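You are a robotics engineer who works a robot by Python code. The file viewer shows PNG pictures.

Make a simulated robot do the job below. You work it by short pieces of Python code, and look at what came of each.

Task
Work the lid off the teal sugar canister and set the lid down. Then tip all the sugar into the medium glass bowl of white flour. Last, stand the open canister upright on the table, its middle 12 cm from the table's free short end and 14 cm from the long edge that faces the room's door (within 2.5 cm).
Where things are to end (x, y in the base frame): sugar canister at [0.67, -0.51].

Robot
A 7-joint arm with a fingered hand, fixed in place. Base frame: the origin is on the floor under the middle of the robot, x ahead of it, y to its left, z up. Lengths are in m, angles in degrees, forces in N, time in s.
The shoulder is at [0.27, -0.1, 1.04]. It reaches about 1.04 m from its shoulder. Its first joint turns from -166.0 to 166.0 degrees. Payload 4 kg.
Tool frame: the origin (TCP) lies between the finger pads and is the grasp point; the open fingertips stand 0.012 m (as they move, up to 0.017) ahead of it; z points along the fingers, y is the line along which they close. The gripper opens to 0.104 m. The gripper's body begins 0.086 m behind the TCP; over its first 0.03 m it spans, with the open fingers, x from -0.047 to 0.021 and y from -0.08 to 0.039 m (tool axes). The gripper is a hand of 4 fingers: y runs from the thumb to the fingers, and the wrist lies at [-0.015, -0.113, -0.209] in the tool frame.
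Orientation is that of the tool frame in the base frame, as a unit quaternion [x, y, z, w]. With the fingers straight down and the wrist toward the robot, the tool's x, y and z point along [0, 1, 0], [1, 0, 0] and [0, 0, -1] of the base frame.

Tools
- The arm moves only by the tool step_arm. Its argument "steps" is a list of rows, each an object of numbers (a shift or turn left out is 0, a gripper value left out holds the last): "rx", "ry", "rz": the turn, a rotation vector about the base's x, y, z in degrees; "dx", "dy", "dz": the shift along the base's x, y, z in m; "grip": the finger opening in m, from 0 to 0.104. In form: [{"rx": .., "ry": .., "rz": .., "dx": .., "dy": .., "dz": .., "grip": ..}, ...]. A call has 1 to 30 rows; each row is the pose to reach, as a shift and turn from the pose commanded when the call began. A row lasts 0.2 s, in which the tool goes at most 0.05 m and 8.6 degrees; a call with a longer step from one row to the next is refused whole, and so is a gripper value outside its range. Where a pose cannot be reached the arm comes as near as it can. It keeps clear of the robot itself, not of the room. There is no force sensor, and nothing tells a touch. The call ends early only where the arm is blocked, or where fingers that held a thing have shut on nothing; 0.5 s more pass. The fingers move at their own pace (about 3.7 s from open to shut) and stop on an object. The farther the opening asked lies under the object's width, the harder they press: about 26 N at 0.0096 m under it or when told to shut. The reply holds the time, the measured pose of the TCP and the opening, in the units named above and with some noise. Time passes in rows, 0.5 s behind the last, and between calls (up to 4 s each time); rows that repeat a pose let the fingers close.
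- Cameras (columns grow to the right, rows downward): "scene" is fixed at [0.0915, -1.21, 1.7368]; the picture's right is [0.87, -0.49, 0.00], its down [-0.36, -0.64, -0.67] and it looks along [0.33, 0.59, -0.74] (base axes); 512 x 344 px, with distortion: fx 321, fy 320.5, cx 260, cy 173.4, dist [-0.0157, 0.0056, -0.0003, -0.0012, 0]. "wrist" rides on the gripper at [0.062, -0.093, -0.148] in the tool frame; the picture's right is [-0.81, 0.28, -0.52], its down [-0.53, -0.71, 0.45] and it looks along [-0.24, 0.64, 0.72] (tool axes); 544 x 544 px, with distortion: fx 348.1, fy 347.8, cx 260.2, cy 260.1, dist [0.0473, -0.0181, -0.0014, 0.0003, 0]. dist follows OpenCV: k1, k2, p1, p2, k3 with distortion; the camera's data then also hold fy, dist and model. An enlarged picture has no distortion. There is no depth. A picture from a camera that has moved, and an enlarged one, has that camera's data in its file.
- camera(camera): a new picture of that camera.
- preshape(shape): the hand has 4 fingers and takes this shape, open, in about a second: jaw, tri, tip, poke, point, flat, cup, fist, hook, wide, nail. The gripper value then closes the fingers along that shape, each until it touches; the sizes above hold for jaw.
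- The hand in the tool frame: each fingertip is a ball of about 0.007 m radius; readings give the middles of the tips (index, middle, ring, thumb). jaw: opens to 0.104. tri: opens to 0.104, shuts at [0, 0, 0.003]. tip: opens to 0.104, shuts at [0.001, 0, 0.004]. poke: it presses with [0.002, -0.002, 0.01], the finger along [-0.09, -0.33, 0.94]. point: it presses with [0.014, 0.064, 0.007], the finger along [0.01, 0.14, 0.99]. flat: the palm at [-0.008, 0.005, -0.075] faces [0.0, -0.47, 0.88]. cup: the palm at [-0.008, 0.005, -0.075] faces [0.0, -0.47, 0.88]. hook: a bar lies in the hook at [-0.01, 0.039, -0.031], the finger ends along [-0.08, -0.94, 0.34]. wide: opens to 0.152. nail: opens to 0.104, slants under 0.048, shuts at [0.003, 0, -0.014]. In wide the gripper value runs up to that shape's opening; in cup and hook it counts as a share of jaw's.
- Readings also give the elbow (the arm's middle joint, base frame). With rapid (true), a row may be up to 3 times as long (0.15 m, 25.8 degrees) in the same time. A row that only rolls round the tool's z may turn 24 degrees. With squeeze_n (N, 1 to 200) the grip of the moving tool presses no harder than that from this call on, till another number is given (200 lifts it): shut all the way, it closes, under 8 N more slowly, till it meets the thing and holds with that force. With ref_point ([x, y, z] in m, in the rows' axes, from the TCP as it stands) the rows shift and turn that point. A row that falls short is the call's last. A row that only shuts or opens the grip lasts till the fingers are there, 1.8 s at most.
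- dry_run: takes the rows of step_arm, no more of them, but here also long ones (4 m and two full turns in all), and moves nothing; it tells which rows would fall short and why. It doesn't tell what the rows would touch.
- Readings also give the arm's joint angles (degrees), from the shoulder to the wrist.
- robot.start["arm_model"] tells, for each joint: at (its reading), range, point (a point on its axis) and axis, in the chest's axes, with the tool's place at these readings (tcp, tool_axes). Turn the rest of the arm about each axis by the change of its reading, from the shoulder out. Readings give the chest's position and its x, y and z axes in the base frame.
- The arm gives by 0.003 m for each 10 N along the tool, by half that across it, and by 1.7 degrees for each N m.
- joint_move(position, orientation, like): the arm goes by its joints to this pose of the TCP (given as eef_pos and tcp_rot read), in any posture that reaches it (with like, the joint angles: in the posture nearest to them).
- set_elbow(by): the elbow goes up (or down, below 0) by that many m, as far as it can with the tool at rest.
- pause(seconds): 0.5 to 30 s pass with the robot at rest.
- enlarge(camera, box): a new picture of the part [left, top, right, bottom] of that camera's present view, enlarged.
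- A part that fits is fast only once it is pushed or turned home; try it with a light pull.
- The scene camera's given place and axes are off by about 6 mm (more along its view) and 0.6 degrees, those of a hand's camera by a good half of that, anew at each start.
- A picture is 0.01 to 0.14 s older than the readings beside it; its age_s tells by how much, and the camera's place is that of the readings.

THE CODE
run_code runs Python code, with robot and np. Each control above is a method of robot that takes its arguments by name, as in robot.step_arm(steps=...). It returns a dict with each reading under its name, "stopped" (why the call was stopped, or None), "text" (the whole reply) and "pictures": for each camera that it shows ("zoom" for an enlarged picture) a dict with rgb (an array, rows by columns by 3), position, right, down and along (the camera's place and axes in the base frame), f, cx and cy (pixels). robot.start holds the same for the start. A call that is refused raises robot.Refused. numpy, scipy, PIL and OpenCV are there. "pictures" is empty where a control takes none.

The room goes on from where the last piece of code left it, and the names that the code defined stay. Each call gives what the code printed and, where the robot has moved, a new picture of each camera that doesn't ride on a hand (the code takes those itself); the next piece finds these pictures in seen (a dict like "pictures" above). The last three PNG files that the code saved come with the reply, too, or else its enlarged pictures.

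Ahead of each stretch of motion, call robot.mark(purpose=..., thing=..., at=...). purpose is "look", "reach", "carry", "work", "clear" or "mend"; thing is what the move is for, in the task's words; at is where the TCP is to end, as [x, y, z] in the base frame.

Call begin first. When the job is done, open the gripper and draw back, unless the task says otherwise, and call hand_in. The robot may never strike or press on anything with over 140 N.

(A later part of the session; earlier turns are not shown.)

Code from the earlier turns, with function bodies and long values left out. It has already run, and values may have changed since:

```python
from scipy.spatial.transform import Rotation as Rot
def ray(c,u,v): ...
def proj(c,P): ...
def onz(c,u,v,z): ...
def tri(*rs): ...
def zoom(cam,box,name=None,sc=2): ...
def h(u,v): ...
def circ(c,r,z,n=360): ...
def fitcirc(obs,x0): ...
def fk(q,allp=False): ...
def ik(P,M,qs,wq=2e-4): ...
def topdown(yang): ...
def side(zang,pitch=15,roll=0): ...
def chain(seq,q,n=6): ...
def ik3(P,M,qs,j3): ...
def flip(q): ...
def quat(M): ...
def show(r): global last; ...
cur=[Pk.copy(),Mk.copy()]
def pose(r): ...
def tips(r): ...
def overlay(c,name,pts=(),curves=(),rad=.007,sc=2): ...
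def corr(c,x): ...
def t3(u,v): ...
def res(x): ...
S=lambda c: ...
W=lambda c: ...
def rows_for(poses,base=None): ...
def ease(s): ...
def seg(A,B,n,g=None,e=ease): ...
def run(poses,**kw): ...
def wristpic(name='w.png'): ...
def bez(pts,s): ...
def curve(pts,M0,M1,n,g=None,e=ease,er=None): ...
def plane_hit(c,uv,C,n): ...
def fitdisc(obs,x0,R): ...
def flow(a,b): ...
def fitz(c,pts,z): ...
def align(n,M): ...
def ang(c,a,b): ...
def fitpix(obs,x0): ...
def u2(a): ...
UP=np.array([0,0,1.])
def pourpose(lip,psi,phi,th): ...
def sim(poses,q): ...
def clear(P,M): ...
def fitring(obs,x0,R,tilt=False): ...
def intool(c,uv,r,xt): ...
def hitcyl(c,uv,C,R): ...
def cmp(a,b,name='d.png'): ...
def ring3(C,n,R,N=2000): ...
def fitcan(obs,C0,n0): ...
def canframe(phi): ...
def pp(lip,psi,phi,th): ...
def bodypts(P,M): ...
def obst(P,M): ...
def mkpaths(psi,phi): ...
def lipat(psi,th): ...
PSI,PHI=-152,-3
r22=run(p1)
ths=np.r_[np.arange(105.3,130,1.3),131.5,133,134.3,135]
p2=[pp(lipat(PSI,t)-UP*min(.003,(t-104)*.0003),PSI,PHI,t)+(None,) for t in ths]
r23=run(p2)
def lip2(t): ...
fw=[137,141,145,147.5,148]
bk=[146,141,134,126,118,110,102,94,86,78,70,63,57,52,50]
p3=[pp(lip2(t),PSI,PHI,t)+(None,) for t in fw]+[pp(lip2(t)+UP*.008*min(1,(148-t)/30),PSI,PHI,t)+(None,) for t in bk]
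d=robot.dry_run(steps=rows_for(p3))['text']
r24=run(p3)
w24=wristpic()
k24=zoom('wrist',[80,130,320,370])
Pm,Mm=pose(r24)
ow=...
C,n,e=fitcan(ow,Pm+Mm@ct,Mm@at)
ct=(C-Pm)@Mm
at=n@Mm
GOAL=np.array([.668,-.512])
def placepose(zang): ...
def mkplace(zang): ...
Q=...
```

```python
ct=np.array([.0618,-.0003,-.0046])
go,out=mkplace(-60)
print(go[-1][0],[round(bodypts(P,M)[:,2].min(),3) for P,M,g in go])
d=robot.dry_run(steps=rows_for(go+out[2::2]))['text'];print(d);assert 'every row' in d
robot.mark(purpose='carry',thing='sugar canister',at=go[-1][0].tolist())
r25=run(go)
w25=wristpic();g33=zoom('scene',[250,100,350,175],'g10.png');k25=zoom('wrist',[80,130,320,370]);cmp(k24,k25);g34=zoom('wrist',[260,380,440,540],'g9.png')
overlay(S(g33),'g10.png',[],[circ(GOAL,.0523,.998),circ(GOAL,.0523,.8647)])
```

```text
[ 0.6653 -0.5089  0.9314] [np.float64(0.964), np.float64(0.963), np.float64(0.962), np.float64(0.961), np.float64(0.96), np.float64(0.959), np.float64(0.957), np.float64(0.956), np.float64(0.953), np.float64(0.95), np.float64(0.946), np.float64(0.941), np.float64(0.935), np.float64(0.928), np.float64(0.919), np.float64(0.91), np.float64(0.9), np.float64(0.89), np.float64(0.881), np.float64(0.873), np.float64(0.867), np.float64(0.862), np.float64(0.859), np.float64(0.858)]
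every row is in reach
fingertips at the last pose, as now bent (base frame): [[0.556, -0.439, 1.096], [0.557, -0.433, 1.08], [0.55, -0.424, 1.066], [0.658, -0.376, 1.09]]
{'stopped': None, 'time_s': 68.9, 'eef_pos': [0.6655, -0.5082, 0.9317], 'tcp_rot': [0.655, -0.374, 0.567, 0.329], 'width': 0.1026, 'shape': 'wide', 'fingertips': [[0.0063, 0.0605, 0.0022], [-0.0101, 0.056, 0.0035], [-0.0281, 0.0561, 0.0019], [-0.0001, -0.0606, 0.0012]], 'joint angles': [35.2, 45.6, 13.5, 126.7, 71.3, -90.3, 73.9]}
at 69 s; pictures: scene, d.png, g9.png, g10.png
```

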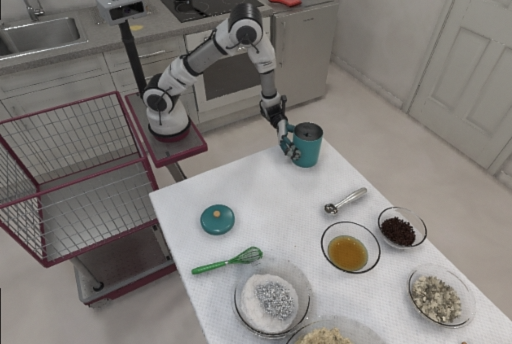

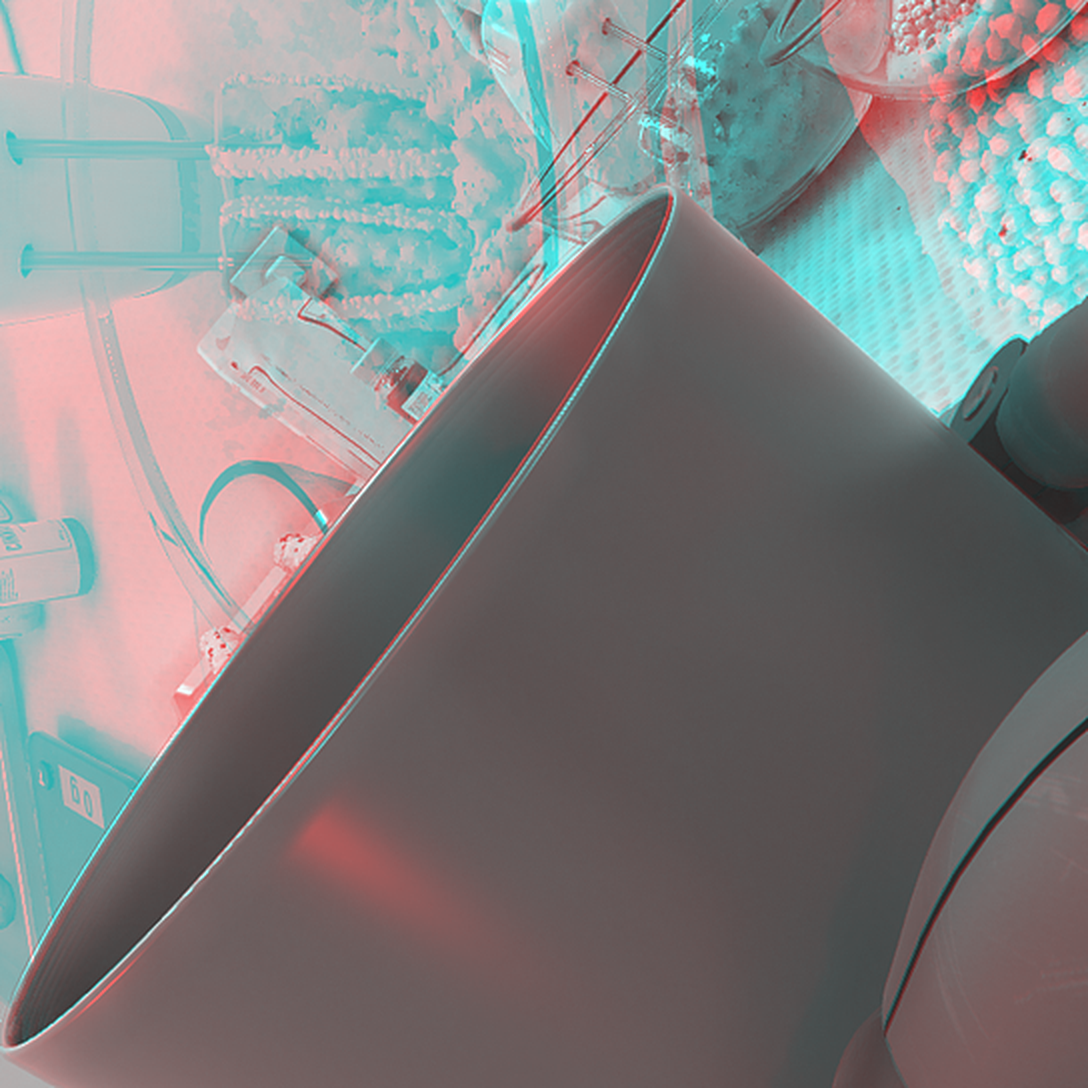

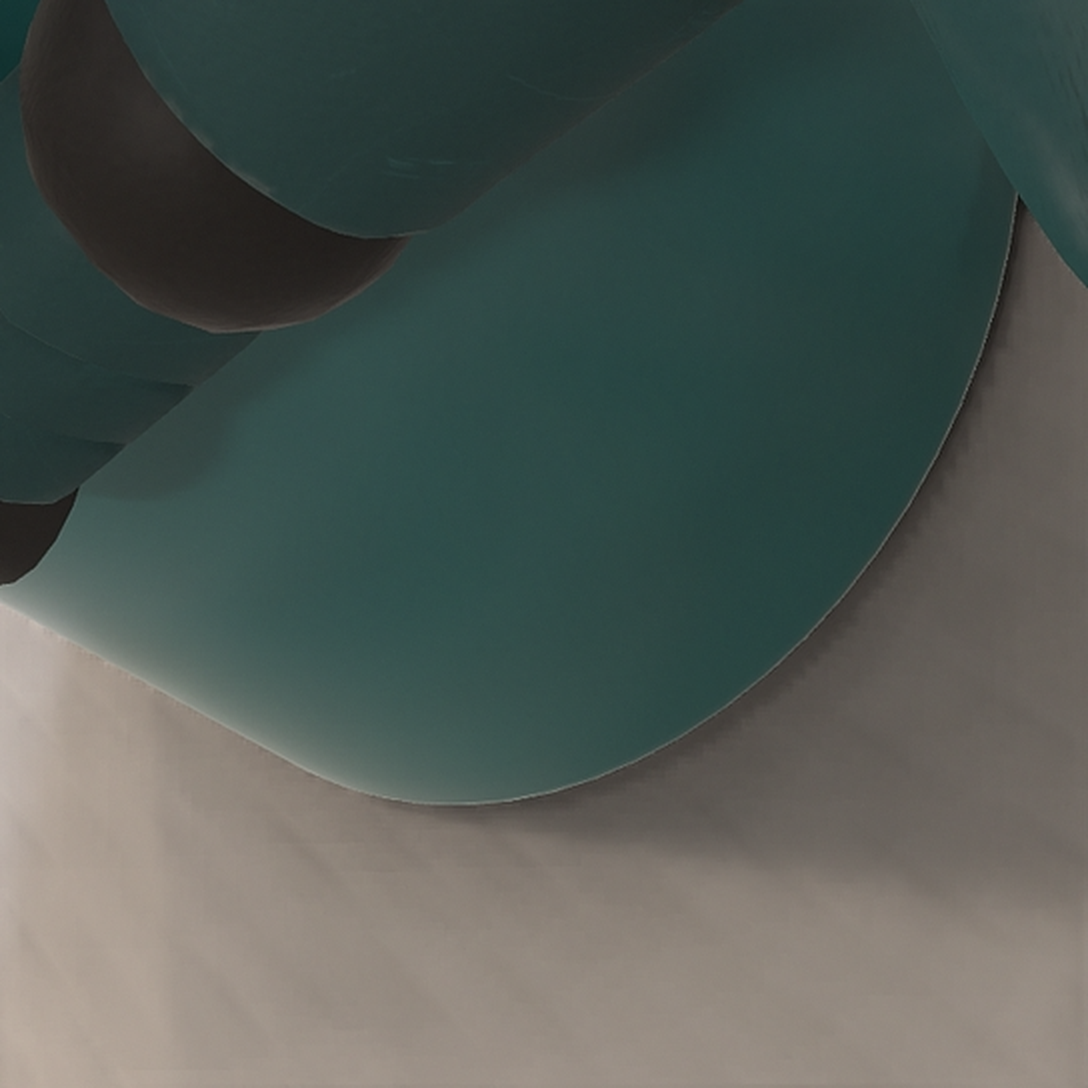

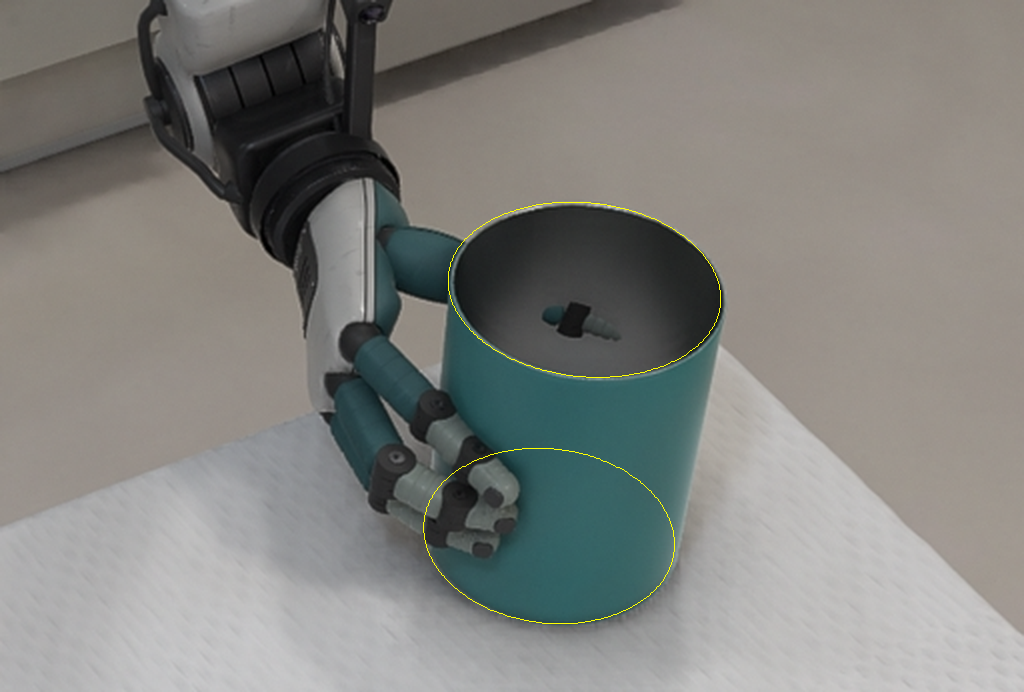

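```python
robot.mark(purpose='clear',thing='sugar canister',at=out[-1][0].tolist())
r26=run(out)
w26=wristpic();g35=zoom('scene',[250,100,350,175]);g36=zoom('scene',[140,110,490,344],'g9.png')
overlay(S(g35),'g10.png',[],[circ(GOAL,.0523,.998),circ(GOAL,.0523,.8647)])
```

```text
{'stopped': None, 'time_s': 72.8, 'eef_pos': [0.6059, -0.4044, 1.0913], 'tcp_rot': [0.725, -0.413, 0.477, 0.277], 'width': 0.151, 'shape': 'wide', 'fingertips': [[0.0057, 0.0812, -0.0144], [-0.0104, 0.0821, -0.0124], [-0.0283, 0.0834, -0.0161], [0.0001, -0.0822, -0.0138]], 'joint angles': [35.0, 9.1, 24.0, 138.5, 96.0, -77.1, 41.1]}
at 73 s; pictures: scene, w.png, g9.png, g10.png
```

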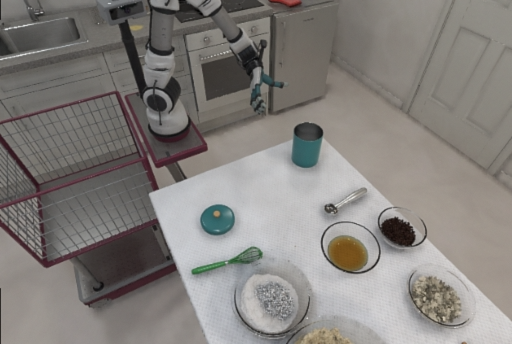

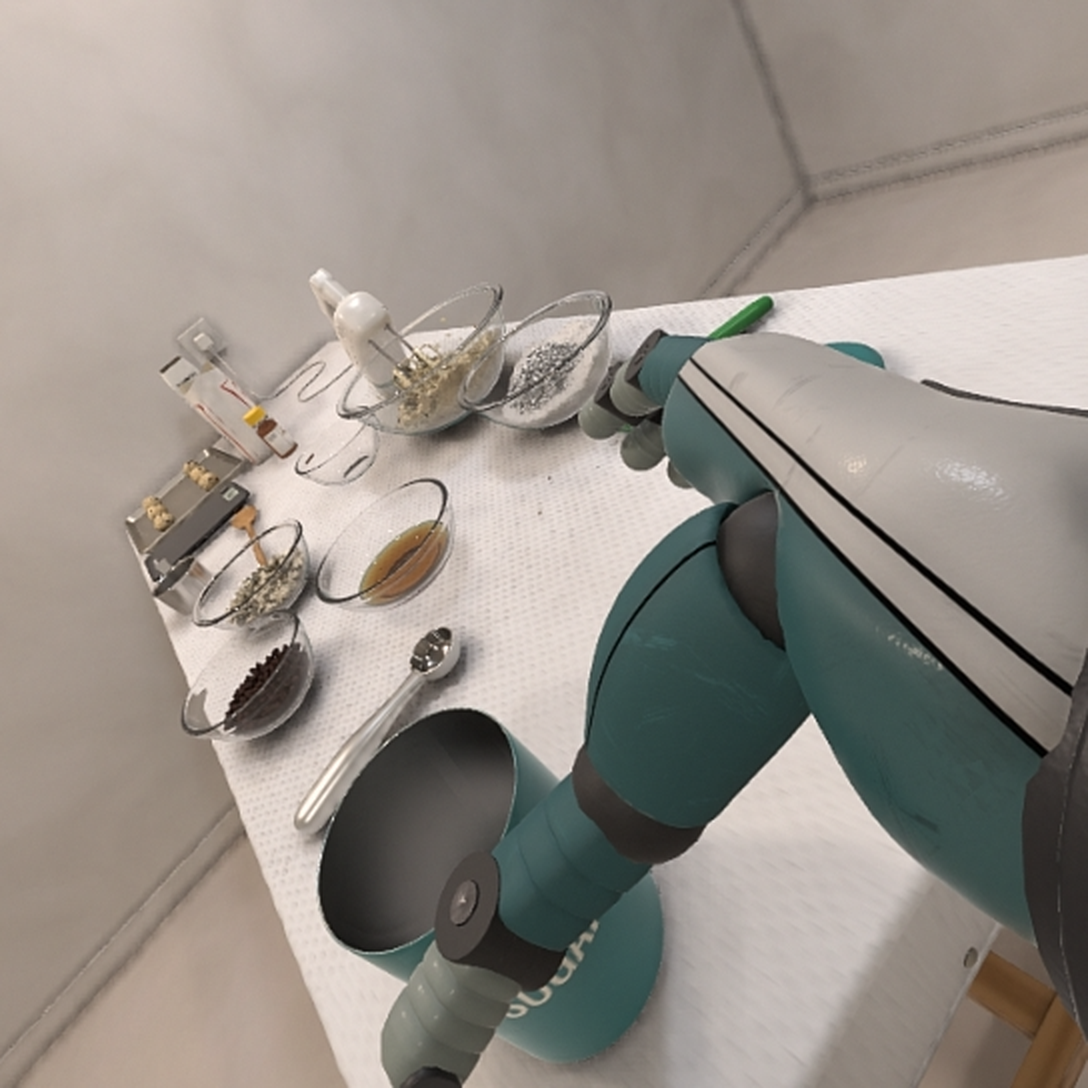

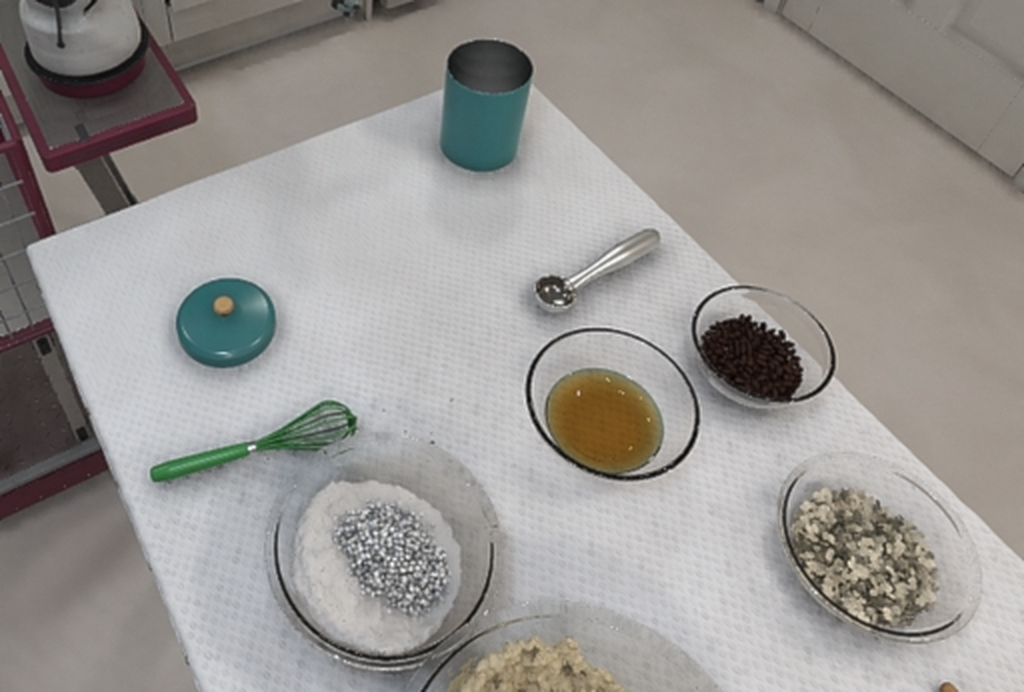

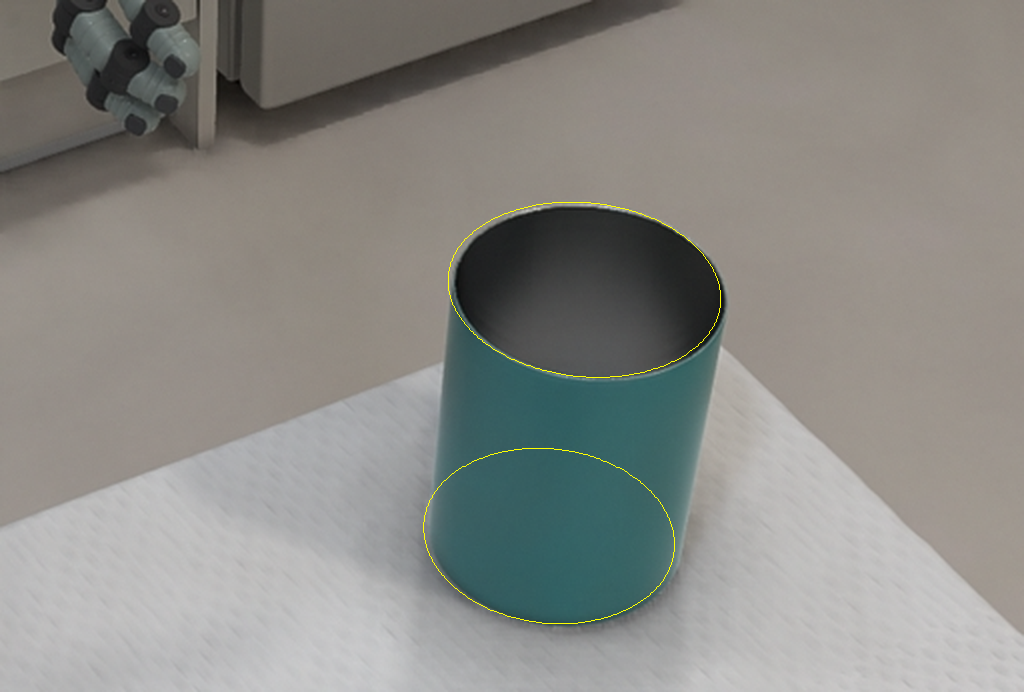

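Request:
hand_in()

```text
Handed in.
```

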